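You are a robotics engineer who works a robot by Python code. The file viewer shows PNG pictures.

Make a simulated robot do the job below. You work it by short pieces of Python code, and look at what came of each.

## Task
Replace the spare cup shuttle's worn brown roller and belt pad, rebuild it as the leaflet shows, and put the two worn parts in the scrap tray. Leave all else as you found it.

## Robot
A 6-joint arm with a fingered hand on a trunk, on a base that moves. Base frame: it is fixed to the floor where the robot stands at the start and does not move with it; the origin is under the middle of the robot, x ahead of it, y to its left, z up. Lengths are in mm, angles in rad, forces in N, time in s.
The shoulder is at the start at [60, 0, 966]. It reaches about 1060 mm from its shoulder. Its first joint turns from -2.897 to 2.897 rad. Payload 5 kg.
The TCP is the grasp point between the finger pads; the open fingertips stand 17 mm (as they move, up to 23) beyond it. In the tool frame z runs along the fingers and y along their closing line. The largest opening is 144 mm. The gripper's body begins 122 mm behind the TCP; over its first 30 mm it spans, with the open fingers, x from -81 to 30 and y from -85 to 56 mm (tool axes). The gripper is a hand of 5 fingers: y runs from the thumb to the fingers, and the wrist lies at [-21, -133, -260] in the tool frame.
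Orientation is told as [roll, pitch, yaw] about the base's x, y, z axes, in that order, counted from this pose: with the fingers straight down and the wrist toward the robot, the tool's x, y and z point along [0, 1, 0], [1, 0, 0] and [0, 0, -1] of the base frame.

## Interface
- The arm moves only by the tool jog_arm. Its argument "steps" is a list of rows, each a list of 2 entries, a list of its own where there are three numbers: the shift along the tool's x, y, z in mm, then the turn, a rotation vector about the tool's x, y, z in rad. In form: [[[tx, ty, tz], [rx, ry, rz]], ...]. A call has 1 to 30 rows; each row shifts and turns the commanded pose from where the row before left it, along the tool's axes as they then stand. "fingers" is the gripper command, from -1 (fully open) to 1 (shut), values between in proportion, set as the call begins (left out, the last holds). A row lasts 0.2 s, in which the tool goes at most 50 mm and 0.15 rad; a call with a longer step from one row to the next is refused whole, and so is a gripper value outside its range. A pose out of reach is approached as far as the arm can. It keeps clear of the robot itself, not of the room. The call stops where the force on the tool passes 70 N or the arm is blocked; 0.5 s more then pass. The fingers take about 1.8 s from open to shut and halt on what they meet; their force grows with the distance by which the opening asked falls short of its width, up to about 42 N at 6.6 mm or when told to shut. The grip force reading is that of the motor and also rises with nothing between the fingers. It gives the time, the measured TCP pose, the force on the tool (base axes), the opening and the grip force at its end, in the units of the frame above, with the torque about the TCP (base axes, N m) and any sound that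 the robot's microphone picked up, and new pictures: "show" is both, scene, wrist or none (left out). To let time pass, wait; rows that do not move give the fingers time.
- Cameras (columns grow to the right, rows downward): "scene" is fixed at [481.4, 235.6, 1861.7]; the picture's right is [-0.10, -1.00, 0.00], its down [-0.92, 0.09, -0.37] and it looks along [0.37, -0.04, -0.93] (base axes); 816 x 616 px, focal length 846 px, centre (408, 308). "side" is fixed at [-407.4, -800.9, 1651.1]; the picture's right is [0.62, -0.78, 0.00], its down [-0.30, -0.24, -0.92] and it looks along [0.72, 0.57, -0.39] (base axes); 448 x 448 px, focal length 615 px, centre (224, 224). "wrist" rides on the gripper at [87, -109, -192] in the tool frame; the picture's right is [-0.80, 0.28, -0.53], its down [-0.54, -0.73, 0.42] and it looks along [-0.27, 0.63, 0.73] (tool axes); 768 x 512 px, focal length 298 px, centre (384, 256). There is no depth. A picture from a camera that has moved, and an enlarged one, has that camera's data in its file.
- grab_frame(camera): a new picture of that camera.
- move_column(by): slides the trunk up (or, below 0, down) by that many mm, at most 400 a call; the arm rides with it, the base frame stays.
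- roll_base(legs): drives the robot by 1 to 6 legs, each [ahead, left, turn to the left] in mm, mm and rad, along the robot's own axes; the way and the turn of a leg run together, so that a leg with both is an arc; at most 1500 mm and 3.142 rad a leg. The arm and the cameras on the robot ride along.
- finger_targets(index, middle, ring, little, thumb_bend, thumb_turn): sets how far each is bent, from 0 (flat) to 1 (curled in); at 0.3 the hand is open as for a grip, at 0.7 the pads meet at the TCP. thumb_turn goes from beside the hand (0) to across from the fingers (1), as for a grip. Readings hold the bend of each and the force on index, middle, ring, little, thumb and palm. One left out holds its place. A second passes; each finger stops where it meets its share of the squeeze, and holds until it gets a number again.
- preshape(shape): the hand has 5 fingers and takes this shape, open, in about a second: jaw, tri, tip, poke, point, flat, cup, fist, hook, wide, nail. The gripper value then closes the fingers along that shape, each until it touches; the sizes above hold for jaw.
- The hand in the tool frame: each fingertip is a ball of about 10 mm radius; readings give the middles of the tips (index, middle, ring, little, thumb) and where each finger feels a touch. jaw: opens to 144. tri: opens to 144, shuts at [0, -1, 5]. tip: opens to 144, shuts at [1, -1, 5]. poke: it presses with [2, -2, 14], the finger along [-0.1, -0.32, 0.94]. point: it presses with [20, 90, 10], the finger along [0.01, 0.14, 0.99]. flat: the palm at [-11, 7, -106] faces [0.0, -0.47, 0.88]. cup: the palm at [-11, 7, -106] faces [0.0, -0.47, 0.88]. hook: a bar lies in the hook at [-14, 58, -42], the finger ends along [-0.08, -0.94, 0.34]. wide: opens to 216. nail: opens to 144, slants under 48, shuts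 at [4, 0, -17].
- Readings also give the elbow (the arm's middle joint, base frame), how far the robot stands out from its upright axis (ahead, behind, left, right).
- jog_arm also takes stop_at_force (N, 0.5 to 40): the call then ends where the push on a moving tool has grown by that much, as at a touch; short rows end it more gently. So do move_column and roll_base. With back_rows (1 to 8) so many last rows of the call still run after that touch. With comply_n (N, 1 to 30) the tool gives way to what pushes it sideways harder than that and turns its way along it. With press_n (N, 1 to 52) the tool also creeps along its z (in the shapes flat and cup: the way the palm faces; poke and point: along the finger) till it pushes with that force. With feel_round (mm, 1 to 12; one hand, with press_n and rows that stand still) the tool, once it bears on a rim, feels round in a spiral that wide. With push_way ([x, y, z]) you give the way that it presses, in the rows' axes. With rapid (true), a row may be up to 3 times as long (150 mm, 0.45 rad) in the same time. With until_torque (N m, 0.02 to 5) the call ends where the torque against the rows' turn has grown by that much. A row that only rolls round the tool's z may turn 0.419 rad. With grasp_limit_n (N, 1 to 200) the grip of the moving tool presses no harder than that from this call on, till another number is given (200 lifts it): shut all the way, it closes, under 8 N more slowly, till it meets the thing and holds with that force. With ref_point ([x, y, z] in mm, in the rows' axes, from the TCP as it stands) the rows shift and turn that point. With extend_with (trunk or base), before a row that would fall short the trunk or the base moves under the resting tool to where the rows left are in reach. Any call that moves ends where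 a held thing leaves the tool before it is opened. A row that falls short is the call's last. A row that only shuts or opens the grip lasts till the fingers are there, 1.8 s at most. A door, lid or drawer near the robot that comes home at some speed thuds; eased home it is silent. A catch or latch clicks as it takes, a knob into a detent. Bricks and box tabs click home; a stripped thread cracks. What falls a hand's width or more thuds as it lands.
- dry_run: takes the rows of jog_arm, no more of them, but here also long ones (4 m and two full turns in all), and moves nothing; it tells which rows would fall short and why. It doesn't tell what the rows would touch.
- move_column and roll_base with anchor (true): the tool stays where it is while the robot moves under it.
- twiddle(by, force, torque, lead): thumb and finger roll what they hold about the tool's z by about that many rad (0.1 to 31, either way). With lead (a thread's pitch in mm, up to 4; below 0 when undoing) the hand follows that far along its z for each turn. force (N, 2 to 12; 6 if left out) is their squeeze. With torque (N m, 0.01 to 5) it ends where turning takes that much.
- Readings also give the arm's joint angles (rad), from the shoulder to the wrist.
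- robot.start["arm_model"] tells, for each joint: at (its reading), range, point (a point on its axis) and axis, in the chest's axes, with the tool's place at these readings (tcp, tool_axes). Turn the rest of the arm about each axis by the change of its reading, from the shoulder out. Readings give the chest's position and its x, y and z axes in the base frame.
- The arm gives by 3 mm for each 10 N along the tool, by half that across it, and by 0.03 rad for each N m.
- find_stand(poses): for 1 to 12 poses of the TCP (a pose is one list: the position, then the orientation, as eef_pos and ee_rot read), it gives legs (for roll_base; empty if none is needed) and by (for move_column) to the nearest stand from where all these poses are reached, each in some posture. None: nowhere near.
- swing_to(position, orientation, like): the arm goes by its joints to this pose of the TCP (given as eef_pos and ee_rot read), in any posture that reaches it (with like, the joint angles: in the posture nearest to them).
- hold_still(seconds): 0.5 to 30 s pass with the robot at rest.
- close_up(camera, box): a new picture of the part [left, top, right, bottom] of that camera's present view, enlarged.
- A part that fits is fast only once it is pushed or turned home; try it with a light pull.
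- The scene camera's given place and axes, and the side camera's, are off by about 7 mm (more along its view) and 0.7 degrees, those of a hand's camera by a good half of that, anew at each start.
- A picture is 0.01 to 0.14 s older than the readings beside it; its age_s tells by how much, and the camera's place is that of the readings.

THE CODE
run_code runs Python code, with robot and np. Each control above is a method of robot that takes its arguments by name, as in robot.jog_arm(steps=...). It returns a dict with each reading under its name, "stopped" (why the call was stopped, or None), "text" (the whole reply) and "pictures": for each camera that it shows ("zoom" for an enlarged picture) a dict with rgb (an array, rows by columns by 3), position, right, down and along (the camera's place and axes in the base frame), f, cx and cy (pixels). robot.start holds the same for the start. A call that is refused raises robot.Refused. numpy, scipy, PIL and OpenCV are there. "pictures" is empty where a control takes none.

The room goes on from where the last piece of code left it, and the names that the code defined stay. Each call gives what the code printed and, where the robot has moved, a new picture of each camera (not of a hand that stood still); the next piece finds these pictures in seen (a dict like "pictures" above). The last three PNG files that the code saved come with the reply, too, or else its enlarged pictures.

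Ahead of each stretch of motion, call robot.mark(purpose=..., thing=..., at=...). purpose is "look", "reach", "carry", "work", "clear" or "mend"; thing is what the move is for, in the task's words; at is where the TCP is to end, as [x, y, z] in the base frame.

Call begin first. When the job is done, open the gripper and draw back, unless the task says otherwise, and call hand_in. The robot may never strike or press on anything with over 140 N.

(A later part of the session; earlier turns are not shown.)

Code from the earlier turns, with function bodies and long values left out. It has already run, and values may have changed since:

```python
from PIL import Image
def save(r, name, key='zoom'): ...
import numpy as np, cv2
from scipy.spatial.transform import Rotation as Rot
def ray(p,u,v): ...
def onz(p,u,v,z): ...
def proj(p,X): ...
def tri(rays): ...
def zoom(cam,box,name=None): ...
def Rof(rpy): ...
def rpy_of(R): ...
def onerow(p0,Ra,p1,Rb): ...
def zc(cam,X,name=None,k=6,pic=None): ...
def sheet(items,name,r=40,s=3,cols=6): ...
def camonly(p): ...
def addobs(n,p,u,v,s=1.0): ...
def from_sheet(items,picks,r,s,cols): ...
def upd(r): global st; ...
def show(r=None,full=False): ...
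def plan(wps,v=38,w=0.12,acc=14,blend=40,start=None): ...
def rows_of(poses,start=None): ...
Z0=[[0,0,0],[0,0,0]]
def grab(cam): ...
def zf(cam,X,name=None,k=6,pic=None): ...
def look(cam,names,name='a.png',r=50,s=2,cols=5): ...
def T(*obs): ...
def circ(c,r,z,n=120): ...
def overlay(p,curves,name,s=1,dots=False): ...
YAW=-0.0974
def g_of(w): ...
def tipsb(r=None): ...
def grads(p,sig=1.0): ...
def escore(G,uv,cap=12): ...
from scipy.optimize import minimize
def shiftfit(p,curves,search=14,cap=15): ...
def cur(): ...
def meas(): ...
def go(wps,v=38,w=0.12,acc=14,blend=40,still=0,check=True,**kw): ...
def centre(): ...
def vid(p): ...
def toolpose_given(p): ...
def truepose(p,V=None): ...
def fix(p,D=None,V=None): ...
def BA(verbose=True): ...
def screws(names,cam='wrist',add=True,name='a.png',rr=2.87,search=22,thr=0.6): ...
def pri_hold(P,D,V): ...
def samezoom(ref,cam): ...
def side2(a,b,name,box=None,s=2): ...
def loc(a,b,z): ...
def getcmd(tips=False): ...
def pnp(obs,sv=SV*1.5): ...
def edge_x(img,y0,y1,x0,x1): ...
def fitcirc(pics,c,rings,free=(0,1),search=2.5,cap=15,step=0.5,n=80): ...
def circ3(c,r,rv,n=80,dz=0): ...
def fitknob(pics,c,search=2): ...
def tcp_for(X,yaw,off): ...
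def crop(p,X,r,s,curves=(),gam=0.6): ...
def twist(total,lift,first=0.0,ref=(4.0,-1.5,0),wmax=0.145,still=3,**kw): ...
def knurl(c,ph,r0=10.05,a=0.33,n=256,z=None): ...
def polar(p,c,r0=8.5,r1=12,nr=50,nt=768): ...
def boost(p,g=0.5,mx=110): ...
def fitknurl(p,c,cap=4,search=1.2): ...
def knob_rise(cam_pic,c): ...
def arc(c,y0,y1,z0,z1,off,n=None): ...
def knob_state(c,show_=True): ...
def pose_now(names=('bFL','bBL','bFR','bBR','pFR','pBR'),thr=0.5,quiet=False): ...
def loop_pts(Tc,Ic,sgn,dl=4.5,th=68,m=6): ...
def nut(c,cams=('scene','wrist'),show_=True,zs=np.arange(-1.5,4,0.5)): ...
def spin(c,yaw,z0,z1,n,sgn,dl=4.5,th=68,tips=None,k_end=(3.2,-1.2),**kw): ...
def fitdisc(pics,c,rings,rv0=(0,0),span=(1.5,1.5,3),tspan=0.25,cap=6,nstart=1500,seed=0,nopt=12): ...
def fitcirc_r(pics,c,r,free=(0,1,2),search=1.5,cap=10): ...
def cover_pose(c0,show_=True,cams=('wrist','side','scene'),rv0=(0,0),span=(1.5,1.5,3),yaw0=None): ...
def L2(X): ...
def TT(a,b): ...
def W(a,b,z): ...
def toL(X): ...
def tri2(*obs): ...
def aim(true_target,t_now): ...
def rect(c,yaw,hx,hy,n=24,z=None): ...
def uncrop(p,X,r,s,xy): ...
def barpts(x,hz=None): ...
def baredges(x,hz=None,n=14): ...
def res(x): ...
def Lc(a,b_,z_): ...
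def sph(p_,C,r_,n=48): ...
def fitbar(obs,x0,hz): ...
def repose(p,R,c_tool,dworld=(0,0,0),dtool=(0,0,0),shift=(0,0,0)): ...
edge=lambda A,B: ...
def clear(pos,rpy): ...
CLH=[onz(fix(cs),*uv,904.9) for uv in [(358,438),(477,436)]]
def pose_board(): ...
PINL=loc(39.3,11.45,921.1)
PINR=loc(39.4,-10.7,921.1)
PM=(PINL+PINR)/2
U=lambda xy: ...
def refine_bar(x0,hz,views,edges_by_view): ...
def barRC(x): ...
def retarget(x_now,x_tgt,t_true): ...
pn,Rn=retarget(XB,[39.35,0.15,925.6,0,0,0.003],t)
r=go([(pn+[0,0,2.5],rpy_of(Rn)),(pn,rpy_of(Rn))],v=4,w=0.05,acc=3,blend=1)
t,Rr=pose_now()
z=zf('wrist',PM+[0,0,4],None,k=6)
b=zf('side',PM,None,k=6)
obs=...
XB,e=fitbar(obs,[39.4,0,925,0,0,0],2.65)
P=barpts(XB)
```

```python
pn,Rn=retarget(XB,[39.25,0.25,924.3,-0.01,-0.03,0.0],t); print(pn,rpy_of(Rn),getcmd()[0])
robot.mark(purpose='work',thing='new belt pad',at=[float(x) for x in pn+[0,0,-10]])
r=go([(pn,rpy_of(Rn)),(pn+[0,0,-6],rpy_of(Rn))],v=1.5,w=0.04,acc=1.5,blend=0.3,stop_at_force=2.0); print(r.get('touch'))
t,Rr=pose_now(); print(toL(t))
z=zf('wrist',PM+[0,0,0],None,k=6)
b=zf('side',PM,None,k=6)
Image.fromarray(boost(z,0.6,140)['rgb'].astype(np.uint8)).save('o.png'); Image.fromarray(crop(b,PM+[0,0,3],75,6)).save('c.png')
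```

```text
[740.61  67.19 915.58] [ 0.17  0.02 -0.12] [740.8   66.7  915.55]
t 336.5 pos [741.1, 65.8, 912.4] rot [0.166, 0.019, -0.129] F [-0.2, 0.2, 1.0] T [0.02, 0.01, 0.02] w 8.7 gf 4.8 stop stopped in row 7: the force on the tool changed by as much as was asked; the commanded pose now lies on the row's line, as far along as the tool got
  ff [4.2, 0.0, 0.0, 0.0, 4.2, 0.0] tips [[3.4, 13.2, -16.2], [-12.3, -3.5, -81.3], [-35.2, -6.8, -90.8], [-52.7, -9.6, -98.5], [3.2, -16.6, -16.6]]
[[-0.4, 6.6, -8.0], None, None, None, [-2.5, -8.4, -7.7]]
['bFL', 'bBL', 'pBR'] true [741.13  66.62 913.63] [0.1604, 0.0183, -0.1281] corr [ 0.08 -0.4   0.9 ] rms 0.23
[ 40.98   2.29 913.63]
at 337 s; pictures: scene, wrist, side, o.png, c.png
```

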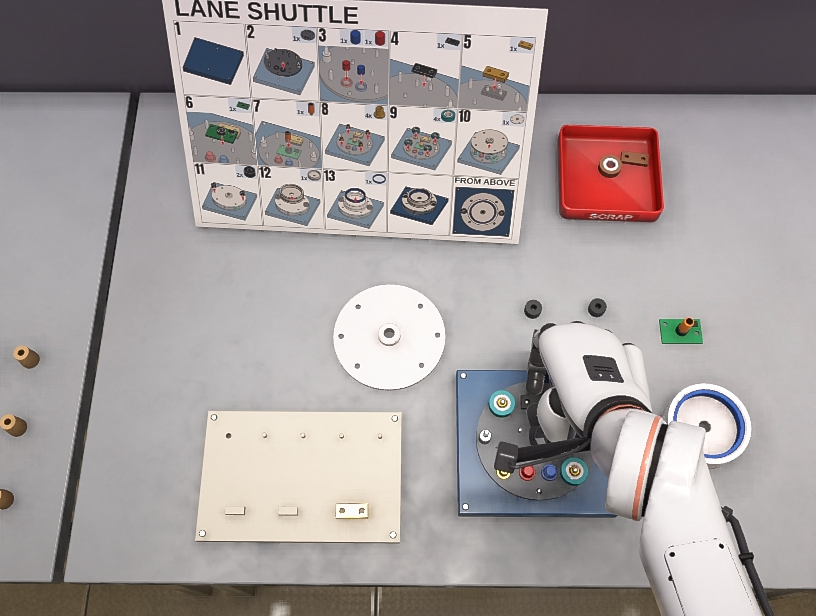

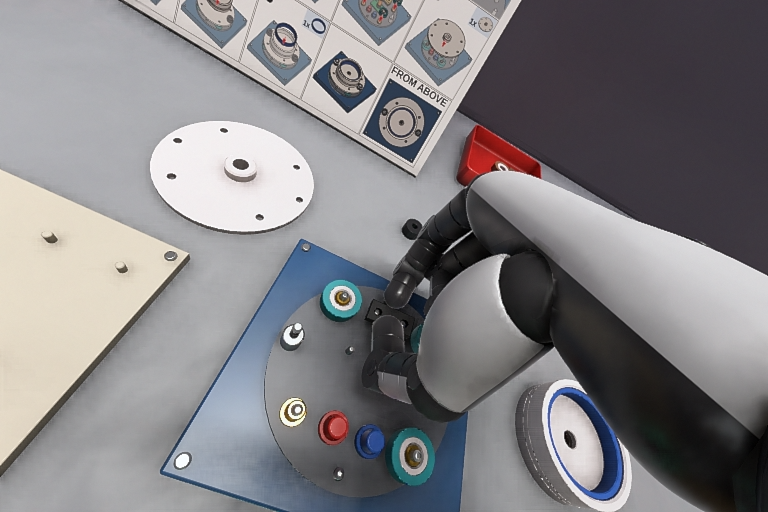

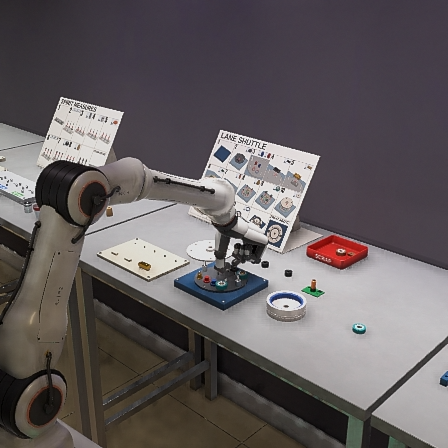

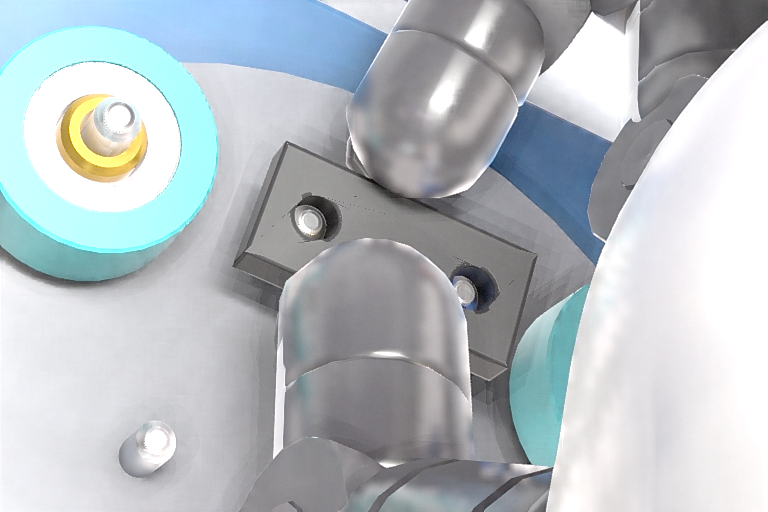

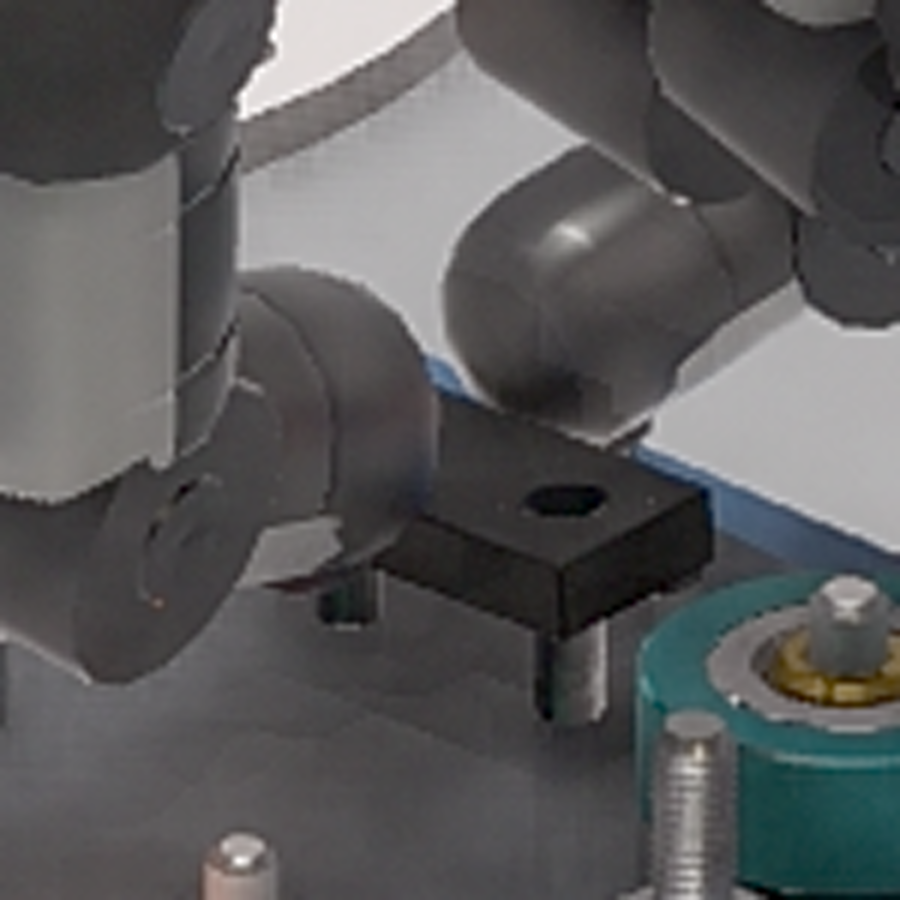

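```python
p,R=getcmd(); rp=rpy_of(R)
r=go([(p+[0,0,-7.0],rp)],v=1.8,acc=1.8,stop_at_force=4.0); print(r.get('touch'))
t,Rr=pose_now(); print(toL(t))
z=zf('wrist',PM+[0,0,-6],None,k=6)
b=zf('side',PM,None,k=6)
Image.fromarray(boost(z,0.6,140)['rgb'].astype(np.uint8)).save('o.png'); Image.fromarray(crop(b,PM+[0,0,-3],75,6)).save('c.png')
```

```text
t 337.8 pos [741.7, 66.4, 905.2] rot [0.165, 0.019, -0.119] F [-0.1, -1.4, 0.9] T [-0.03, 0.0, -0.02] w 8.7 gf 4.6 stop None
  ff [4.5, 0.0, 0.0, 0.0, 4.5, 0.0] tips [[3.4, 13.2, -16.2], [-12.3, -3.5, -81.3], [-35.2, -6.8, -90.8], [-52.7, -9.6, -98.5], [3.2, -16.6, -16.6]]
[[-0.6, 7.4, -8.4], None, None, None, [-1.1, -8.7, -7.4]]
['bFL', 'bBL', 'pBR'] true [741.17  67.04 906.28] [0.16, 0.0196, -0.1192] corr [-0.7  -0.18  0.55] rms 0.28
[ 40.98   2.72 906.28]
at 338 s; pictures: scene, wrist, side, o.png, c.png
```

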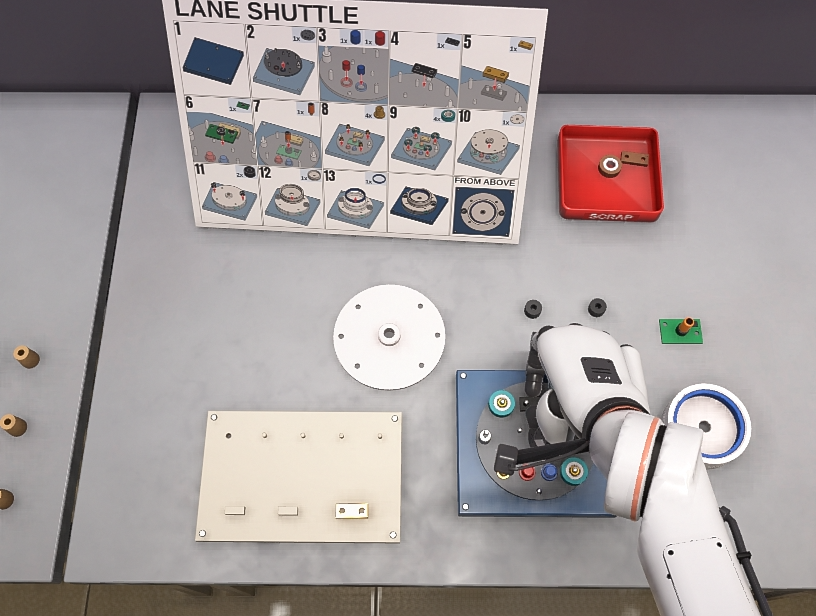

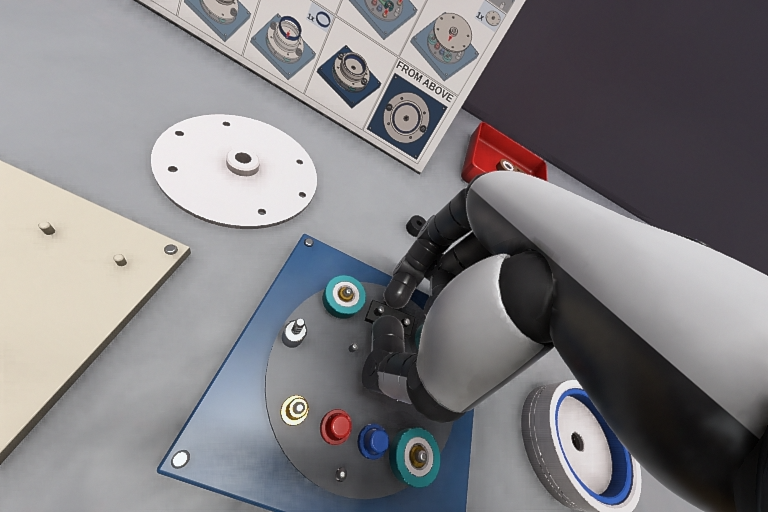

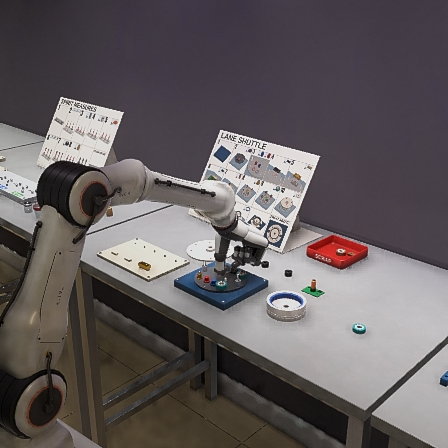

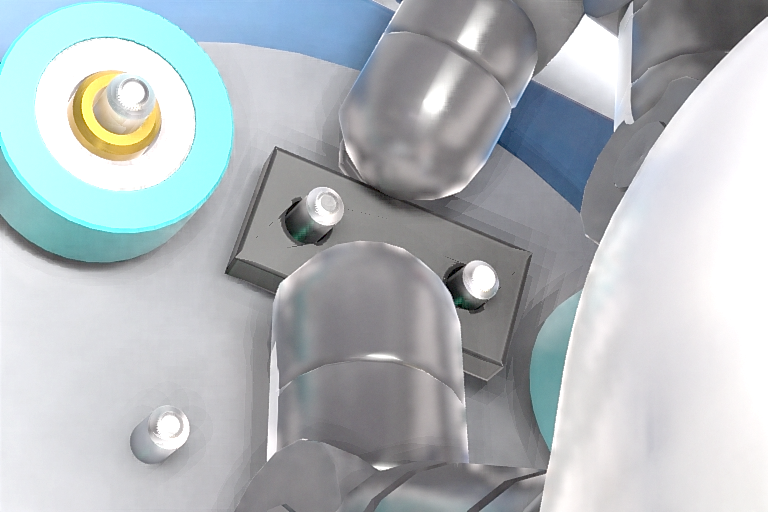

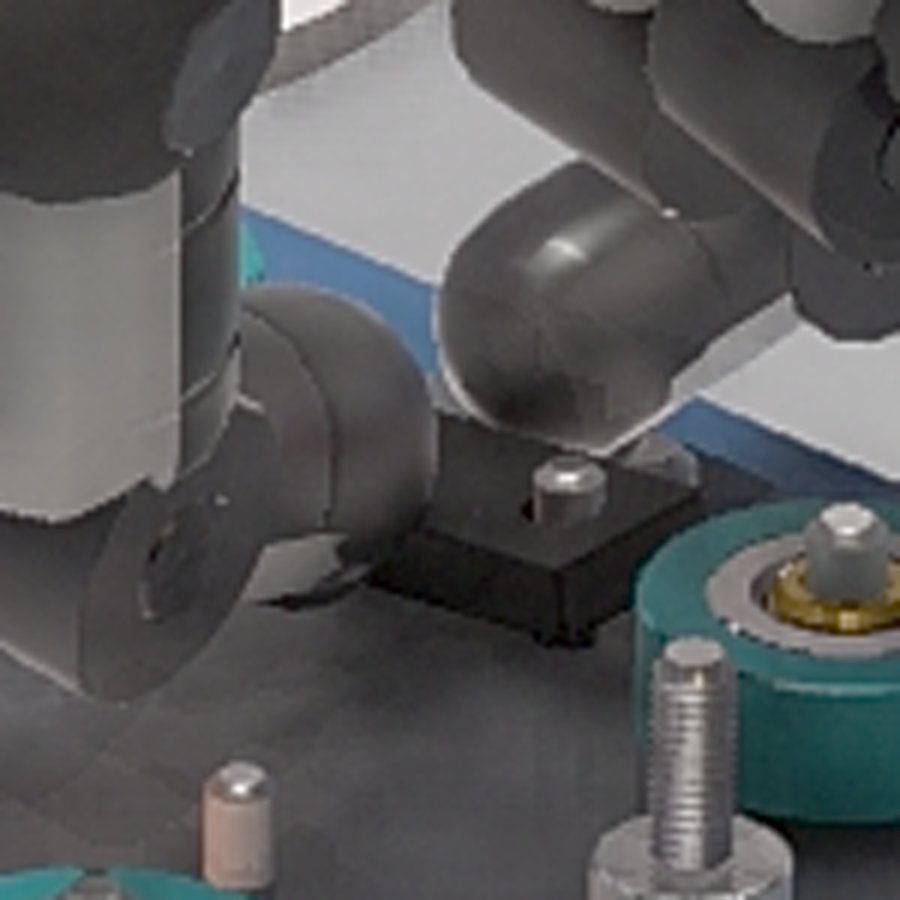

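```python
robot.mark(purpose='clear',thing='new belt pad',at=[741,67,950])
r=upd(robot.jog_arm(steps=[Z0]*3,fingers=g_of(17.5))); show(r)
t,Rr=pose_now(); print(toL(t))
z=zf('wrist',PM+[0,0,-9],None,k=6)
b=zf('side',PM,None,k=6)
XF=[39.35,0.15,909.65,0,0,0]
overlay(boost(z,0.6,140),baredges(XF,2.65),'o.png',dots=True); Image.fromarray(crop(b,PM+[0,0,-6],75,6,baredges(XF,2.65))).save('c.png')
```

```text
t 339.5 pos [741.7, 66.8, 905.4] rot [0.165, 0.019, -0.119] F [0.2, 0.2, 0.0] T [-0.01, -0.02, 0.0] w 17.8 gf 0.0 stop None
  ff [0.1, 0.0, 0.1, 0.0, 0.1, 0.1] tips [[4.2, 18.9, -15.8], [-12.2, -5.2, -66.7], [-35.4, -11.2, -78.8], [-52.6, -10.8, -91.1], [2.7, -20.8, -17.9]]
['bFL', 'bBL', 'pBR'] true [741.13  67.42 906.4 ] [0.1606, 0.0195, -0.1195] corr [-0.69 -0.25  0.55] rms 0.32
[ 40.9   3.1 906.4]
Traceback (most recent call last):
  File "code135", line 7, in <module>
    overlay(boost(z,0.6,140),baredges(XF,2.65),'o.png',dots=True); Image.fromarray(crop(b,PM+[0,0,-6],75,6,baredges(XF,2.65))).save('c.png')
                             ~~~~~~~~^^^^^^^^^
  File "code102", line 11, in baredges
    hz=hz or HZ; P=barpts(x); s=np.linspace(0,1,n)[:,None]; E=[]
                   ~~~~~~^^^
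  File "code102", line 7, in barpts
    Rm=Rot.from_euler('z',YAW).as_matrix()@Rot.from_euler('zxy',x[3:6][[2,0,1]]).as_matrix()
                                                                ~~~~~~^^^^^^^^^
TypeError: list indices must be integers or slices, not list
at 340 s; pictures: scene, wrist, side, 2728_zoom.png, 2730_zoom.png, 2732_zoom.png
```

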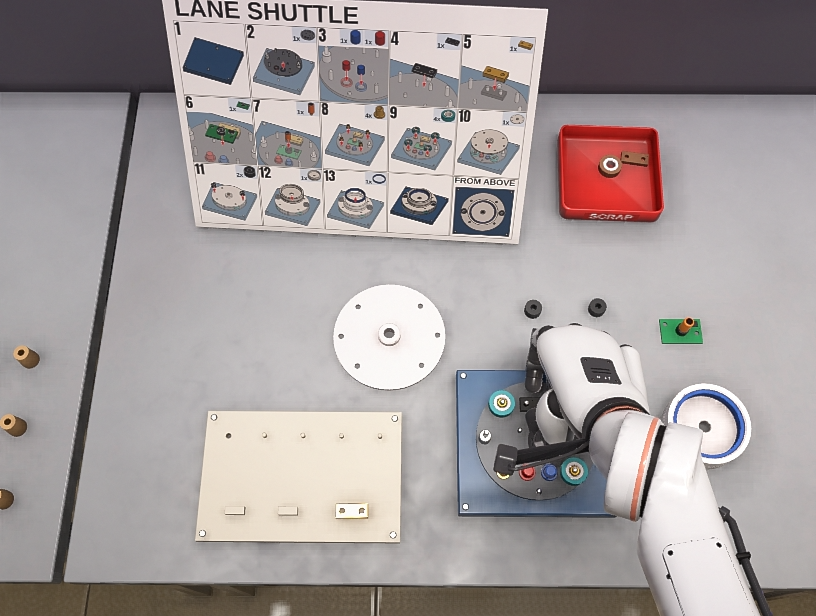

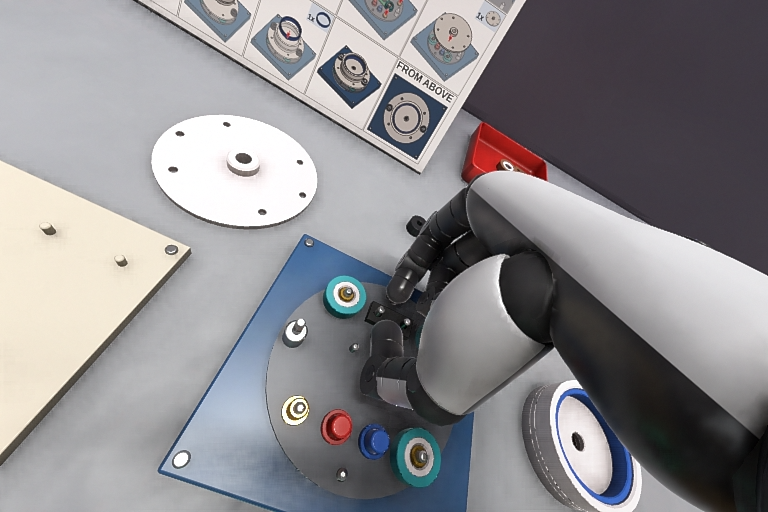

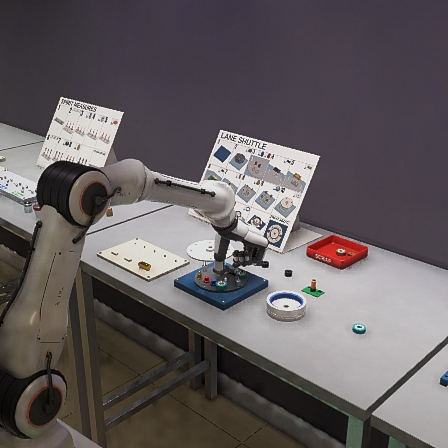

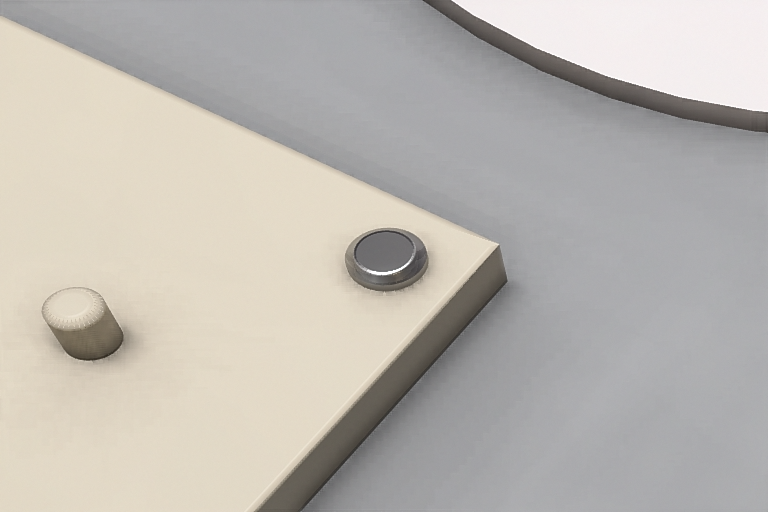

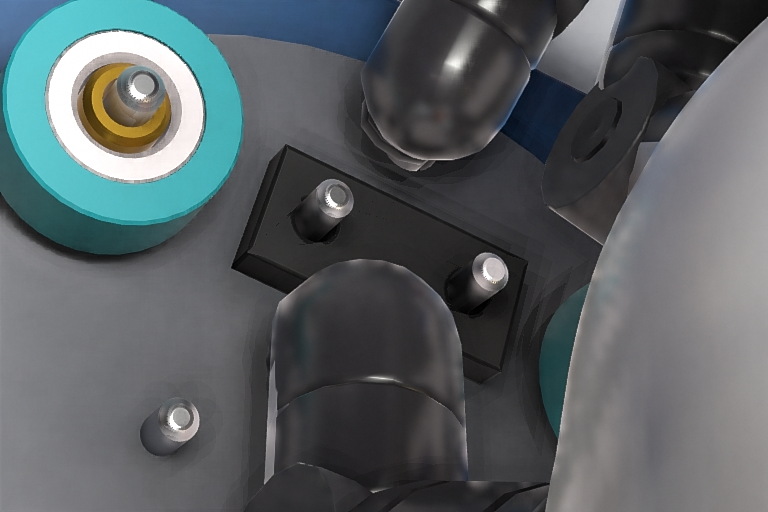

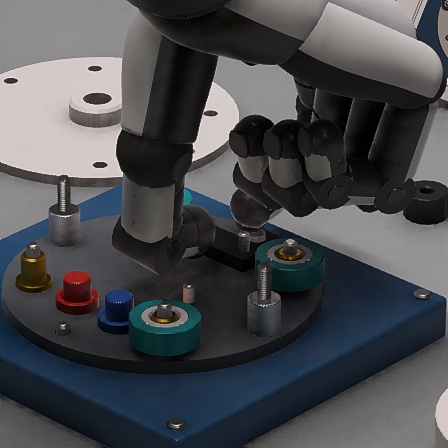

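```python
XF=np.array([39.35,0.15,909.65,0,0,0])
overlay(boost(z,0.6,140),baredges(XF,2.65),'o.png',dots=True); Image.fromarray(crop(b,PM+[0,0,-6],75,6,baredges(XF,2.65))).save('c.png')
```

```text
at 340 s; pictures: o.png, c.png
```

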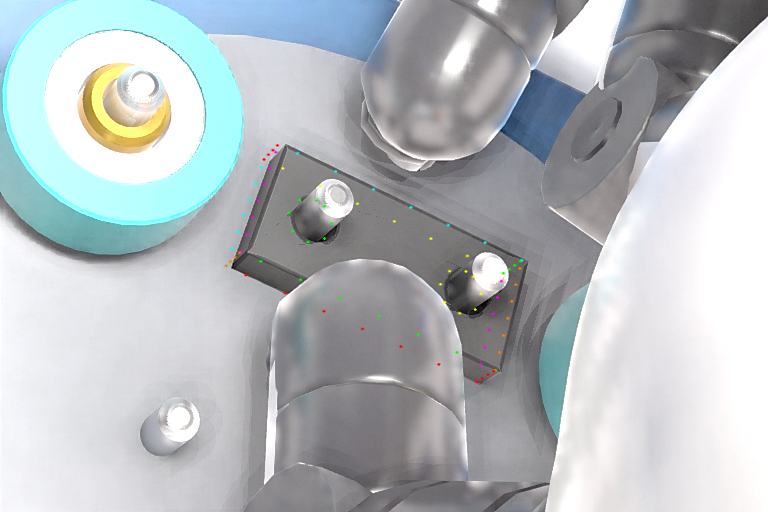

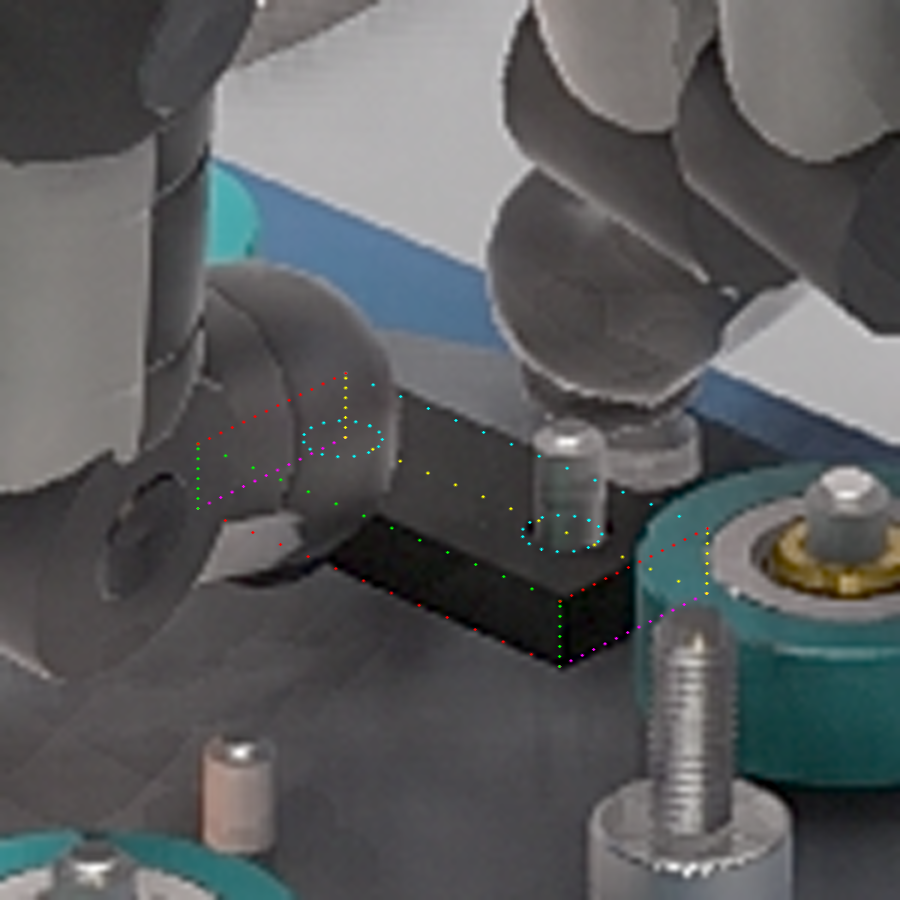

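```python
CC=(CLH[0]+CLH[1])/2; CY=-0.078
HC=tcp_for([CC[0],CC[1],887.3],CY,(3.9,-0.3))
robot.mark(purpose='reach',thing='brass clamp',at=[float(x) for x in HC])
p,R=getcmd()
r=go([(p+[0,0,46],rpy_of(R)),([690,190,958],[0.05,0,-0.1]),(HC+[0,0,45],[0,0,CY]),(HC+[0,0,15],[0,0,CY])],blend=24)
t,Rr=pose_now(names=('bFR','pBR','pFL','pBL','bBR','pFR')); print(t-HC)
z=zf('wrist',CC,None,k=6)
def bar_at(C,yaw): l_=toL(C); return np.array([l_[0],l_[1],C[2],0,0,yaw-YAW])
overlay(z,baredges(bar_at(CC-[0,0,4.3],CY),4.3),'o.png',dots=True)
IN_I=[zf('scene',loc(15,0,912),'a.png',k=6)]
```

```text
t 342.2 pos [638.6, 279.9, 901.9] rot [-0.001, 0.001, -0.078] F [0.2, -0.5, 0.2] T [-0.01, 0.02, -0.01] w 17.8 gf 0.1 stop None
  ff [0.0, 0.0, 0.0, 0.0, 0.1, 0.1] tips [[4.2, 18.9, -15.8], [-11.9, -6.4, -67.0], [-35.8, -10.4, -79.7], [-50.5, -11.6, -87.7], [2.7, -20.8, -17.9]]
['bFR', 'pFL', 'pBL'] true [637.99 279.93 903.6 ] [0.0009, 0.0009, -0.0786] corr [-0.09 -0.08  0.04] rms 0.17
[-0.94 -0.51 16.3 ]
at 342 s; pictures: scene, wrist, side, o.png, a.png
```

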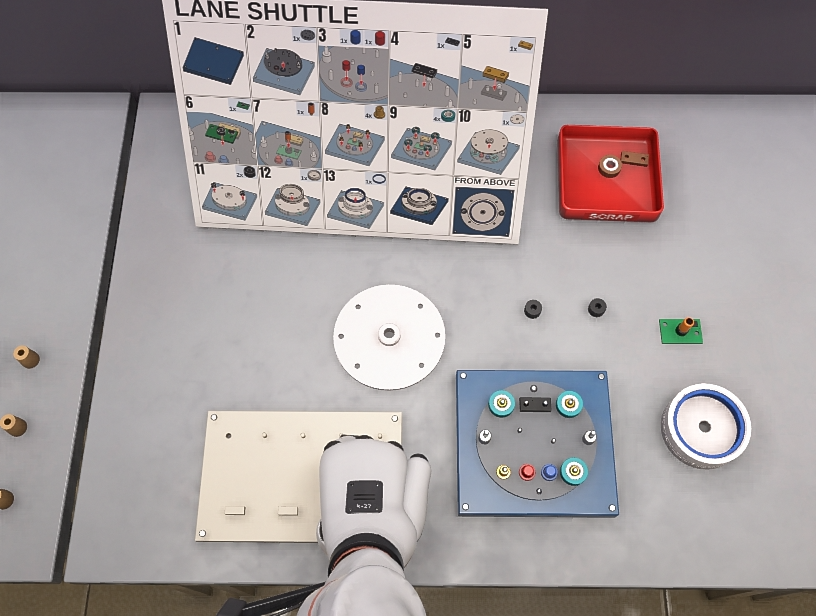

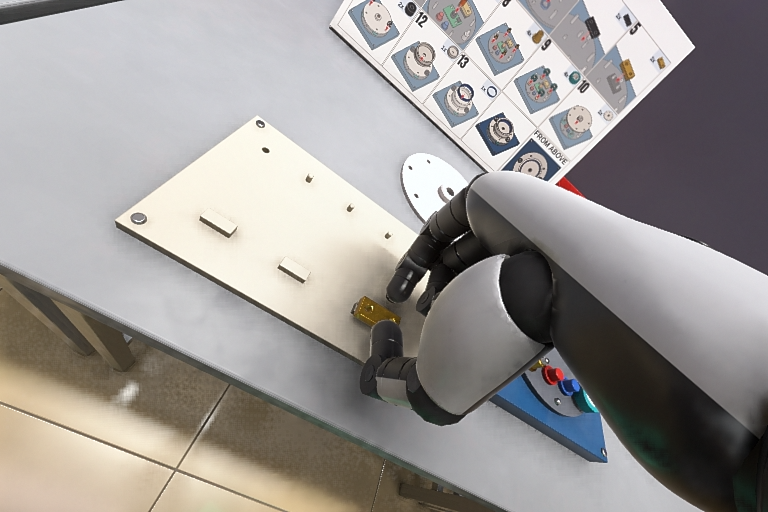

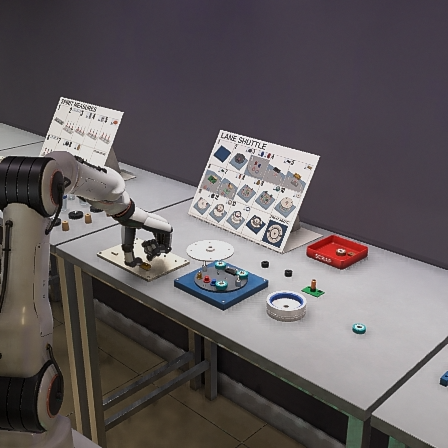

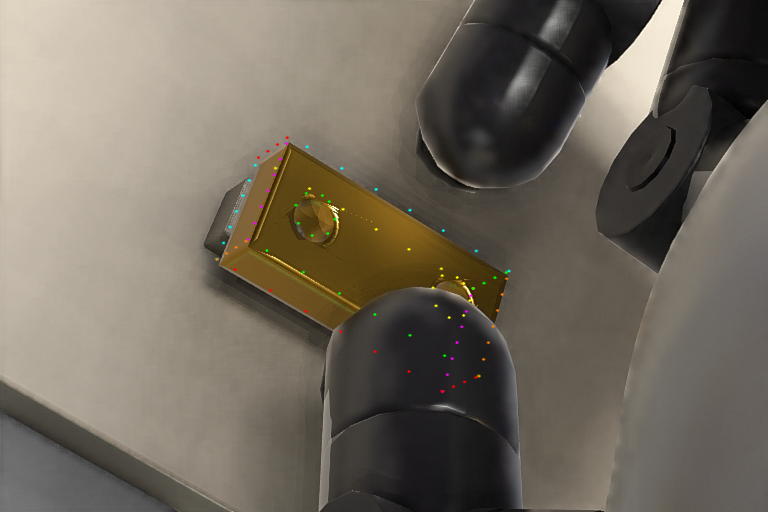

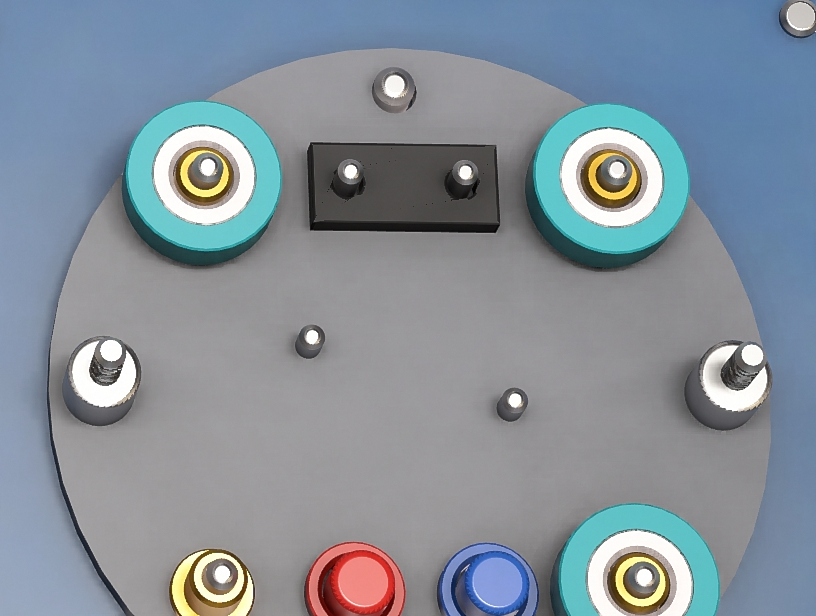

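```python
c=aim(HC+[-0.3,0,0],t)
rp=[0,0,CY]
r=go([(c+[0,0,9],rp),(c,rp)],v=4,acc=3,blend=2,fingers=g_of(21.5),stop_at_force=2.5)
t,Rr=pose_now(names=('bFR','pBR','pFL','pBL','bBR','pFR')); print('clamp top centre in tool',Rr.T@(CC-[0.4,0,0]-t))
z=zf('wrist',CC,'w.png',k=6)
```

```text
t 343.7 pos [640.7, 282.0, 886.0] rot [-0.001, 0.002, -0.078] F [-0.7, 0.4, 0.0] T [0.07, 0.0, -0.01] w 20.9 gf 0.0 stop None
  ff [0.0, 0.1, 0.0, 0.0, 0.1, 0.0] tips [[4.2, 20.9, -16.4], [-11.7, -4.9, -67.3], [-35.8, -10.4, -79.7], [-50.5, -11.6, -87.7], [2.7, -21.7, -18.0]]
['bFR', 'pFL', 'pBL'] true [640.28 281.73 886.65] [-0.0015, 0.0022, -0.078] corr [-0.32  0.38  1.15] rms 0.21
clamp top centre in tool [  2.45  -1.98 -18.25]
at 344 s; pictures: scene, wrist, side, w.png
```

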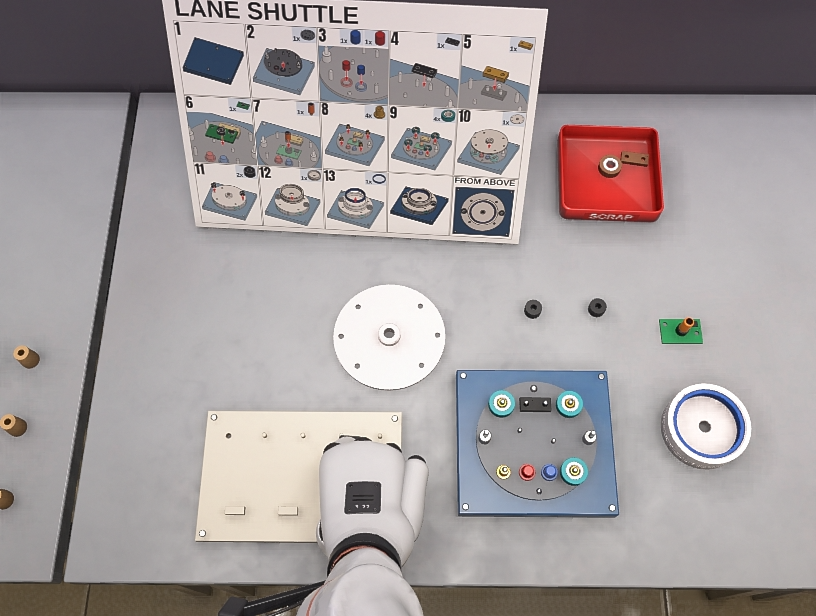

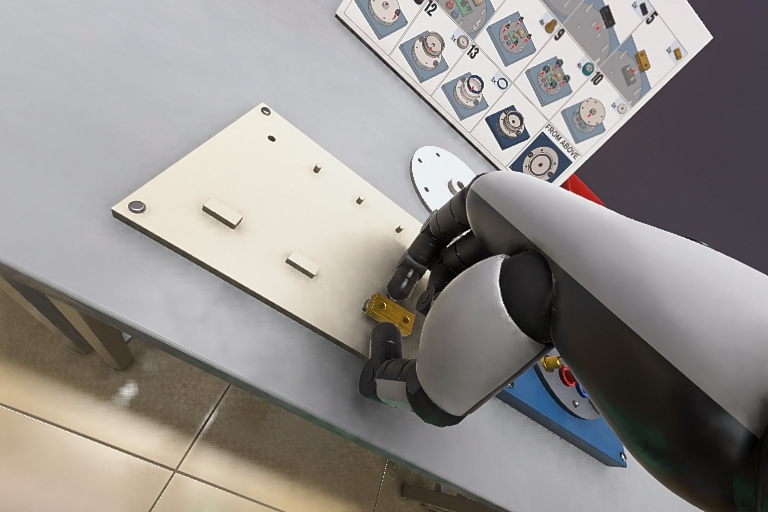

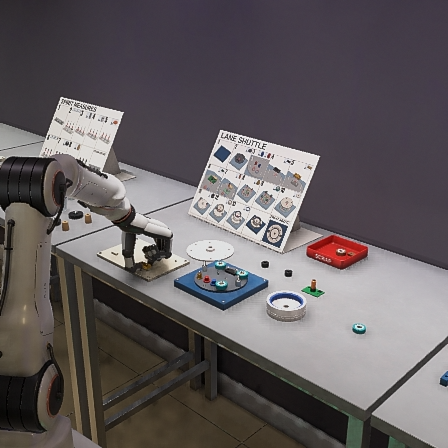

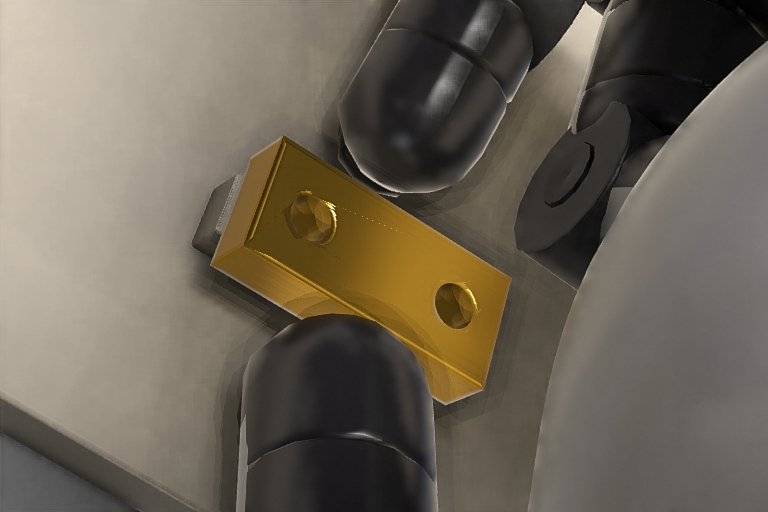

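```python
p,R=getcmd()
q=p+R@np.array([-1.1,-1.3,-0.4])
r=upd(robot.jog_arm(steps=[onerow(p,R,q,R)]+[Z0]*6,fingers=1.0,grasp_limit_n=6)); show(r); print(r.get('touch'))
t,Rr=pose_now(names=('bFR','pBR','pFL','pBL','bBR','pFR'))
z=zf('wrist',CC,'w.png',k=6)
a=IN_I[0]
pins=[fitcirc([a],P_,[(1.35,0)],search=1.5,step=0.25)[0] for P_ in (PINL,PINR)]; print([toL(x) for x in pins])
for uv in [(313,215),(455,304)]: X=onz(fix(z),*uv,904.9); print(np.round(Rr.T@(X-t),2))
```

```text
t 345.5 pos [638.4, 281.7, 885.6] rot [-0.001, 0.002, -0.078] F [0.2, 0.5, -0.4] T [-0.02, -0.01, -0.01] w 11.5 gf 6.0 stop None
  ff [4.5, 0.0, 0.0, 0.0, 4.4, 0.1] tips [[4.9, 14.7, -16.7], [-12.2, -5.5, -81.6], [-35.2, -8.4, -92.5], [-52.0, -8.0, -99.1], [2.8, -17.9, -18.6]]
[[4.3, 7.3, -15.5], None, None, None, [4.2, -9.1, -17.9]]
['bFR', 'pBR', 'pFL', 'pBL'] true [638.81 280.88 886.66] [0.0001, 0.0028, -0.0774] corr [-0.74 -0.89  0.65] rms 0.85
[array([ 39.21,  10.93, 921.1 ]), array([ 39.18, -10.98, 921.1 ])]
[ 14.12  -0.54 -18.23]
[ -7.74  -0.67 -18.23]
at 346 s; pictures: scene, wrist, side, w.png
```

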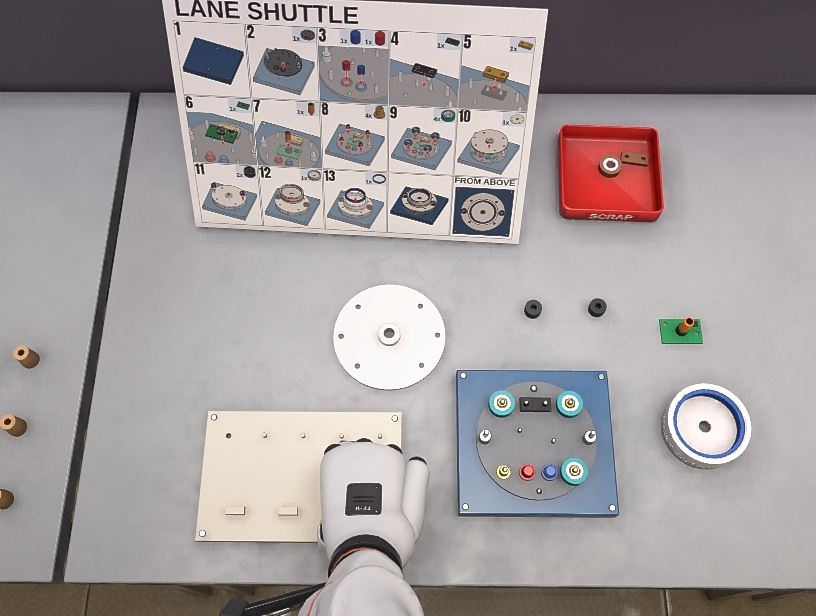

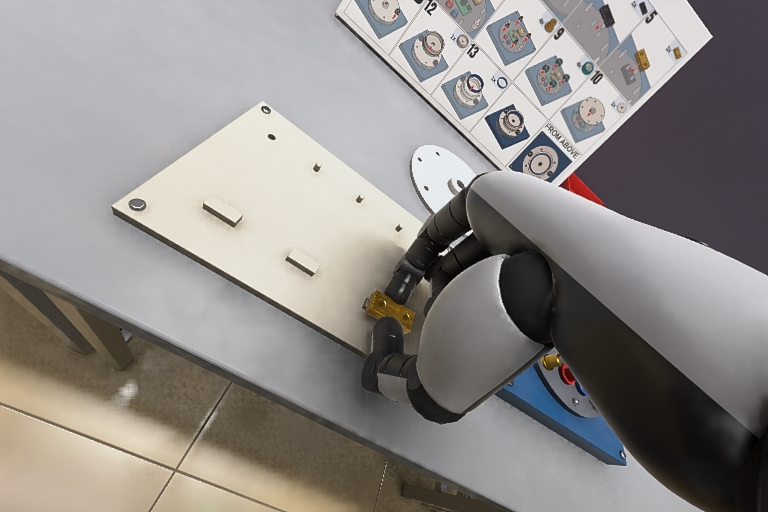

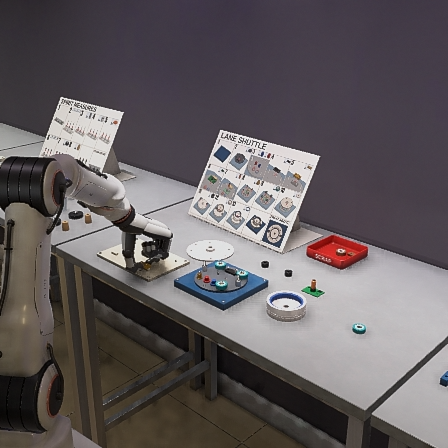

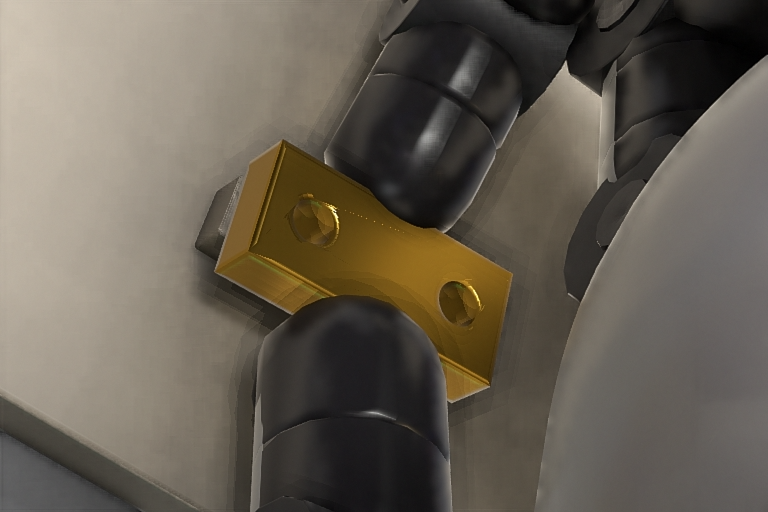

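```python
PM=loc(39.3,-0.1,921.1)
YC=YAW-0.025
H=tcp_for([PM[0],PM[1],914.6],YC,(2.9,-0.9))
robot.mark(purpose='carry',thing='brass clamp',at=[float(H[0]),float(H[1]),904])
p,R=getcmd()
r=go([(p+[0,0,45],rpy_of(R)),([690,190,955],[0,0,YC]),(H+[0,0,38],[0,0,YC]),(H,[0,0,YC])],v=32,acc=9,blend=24); print(r.get('touch'))
t,Rr=pose_now(); print(toL(t))
z=zf('wrist',PM+[0,0,8],'o.png',k=6)
b=zf('side',PM,None,k=6); Image.fromarray(crop(b,PM+[0,0,3],75,6)).save('c.png')
```

```text
t 348.6 pos [741.7, 60.3, 914.3] rot [0.002, -0.003, -0.12] F [-0.3, -0.6, -0.5] T [0.01, 0.0, 0.01] w 11.5 gf 5.3 stop None
  ff [4.4, 0.0, 0.0, 0.0, 4.4, 0.0] tips [[4.9, 14.7, -16.7], [-12.4, -2.4, -83.2], [-35.1, -6.2, -93.2], [-51.8, -8.0, -99.9], [2.8, -17.9, -18.6]]
[[4.2, 6.9, -16.1], None, None, None, [3.3, -8.7, -17.8]]
['bFL', 'bBL', 'pBR'] true [740.74  61.1  915.47] [-0.003, -0.002, -0.1209] corr [ 0.12 -0.19  1.08] rms 0.47
[ 41.12  -3.24 915.47]
at 349 s; pictures: scene, wrist, side, o.png, c.png
```

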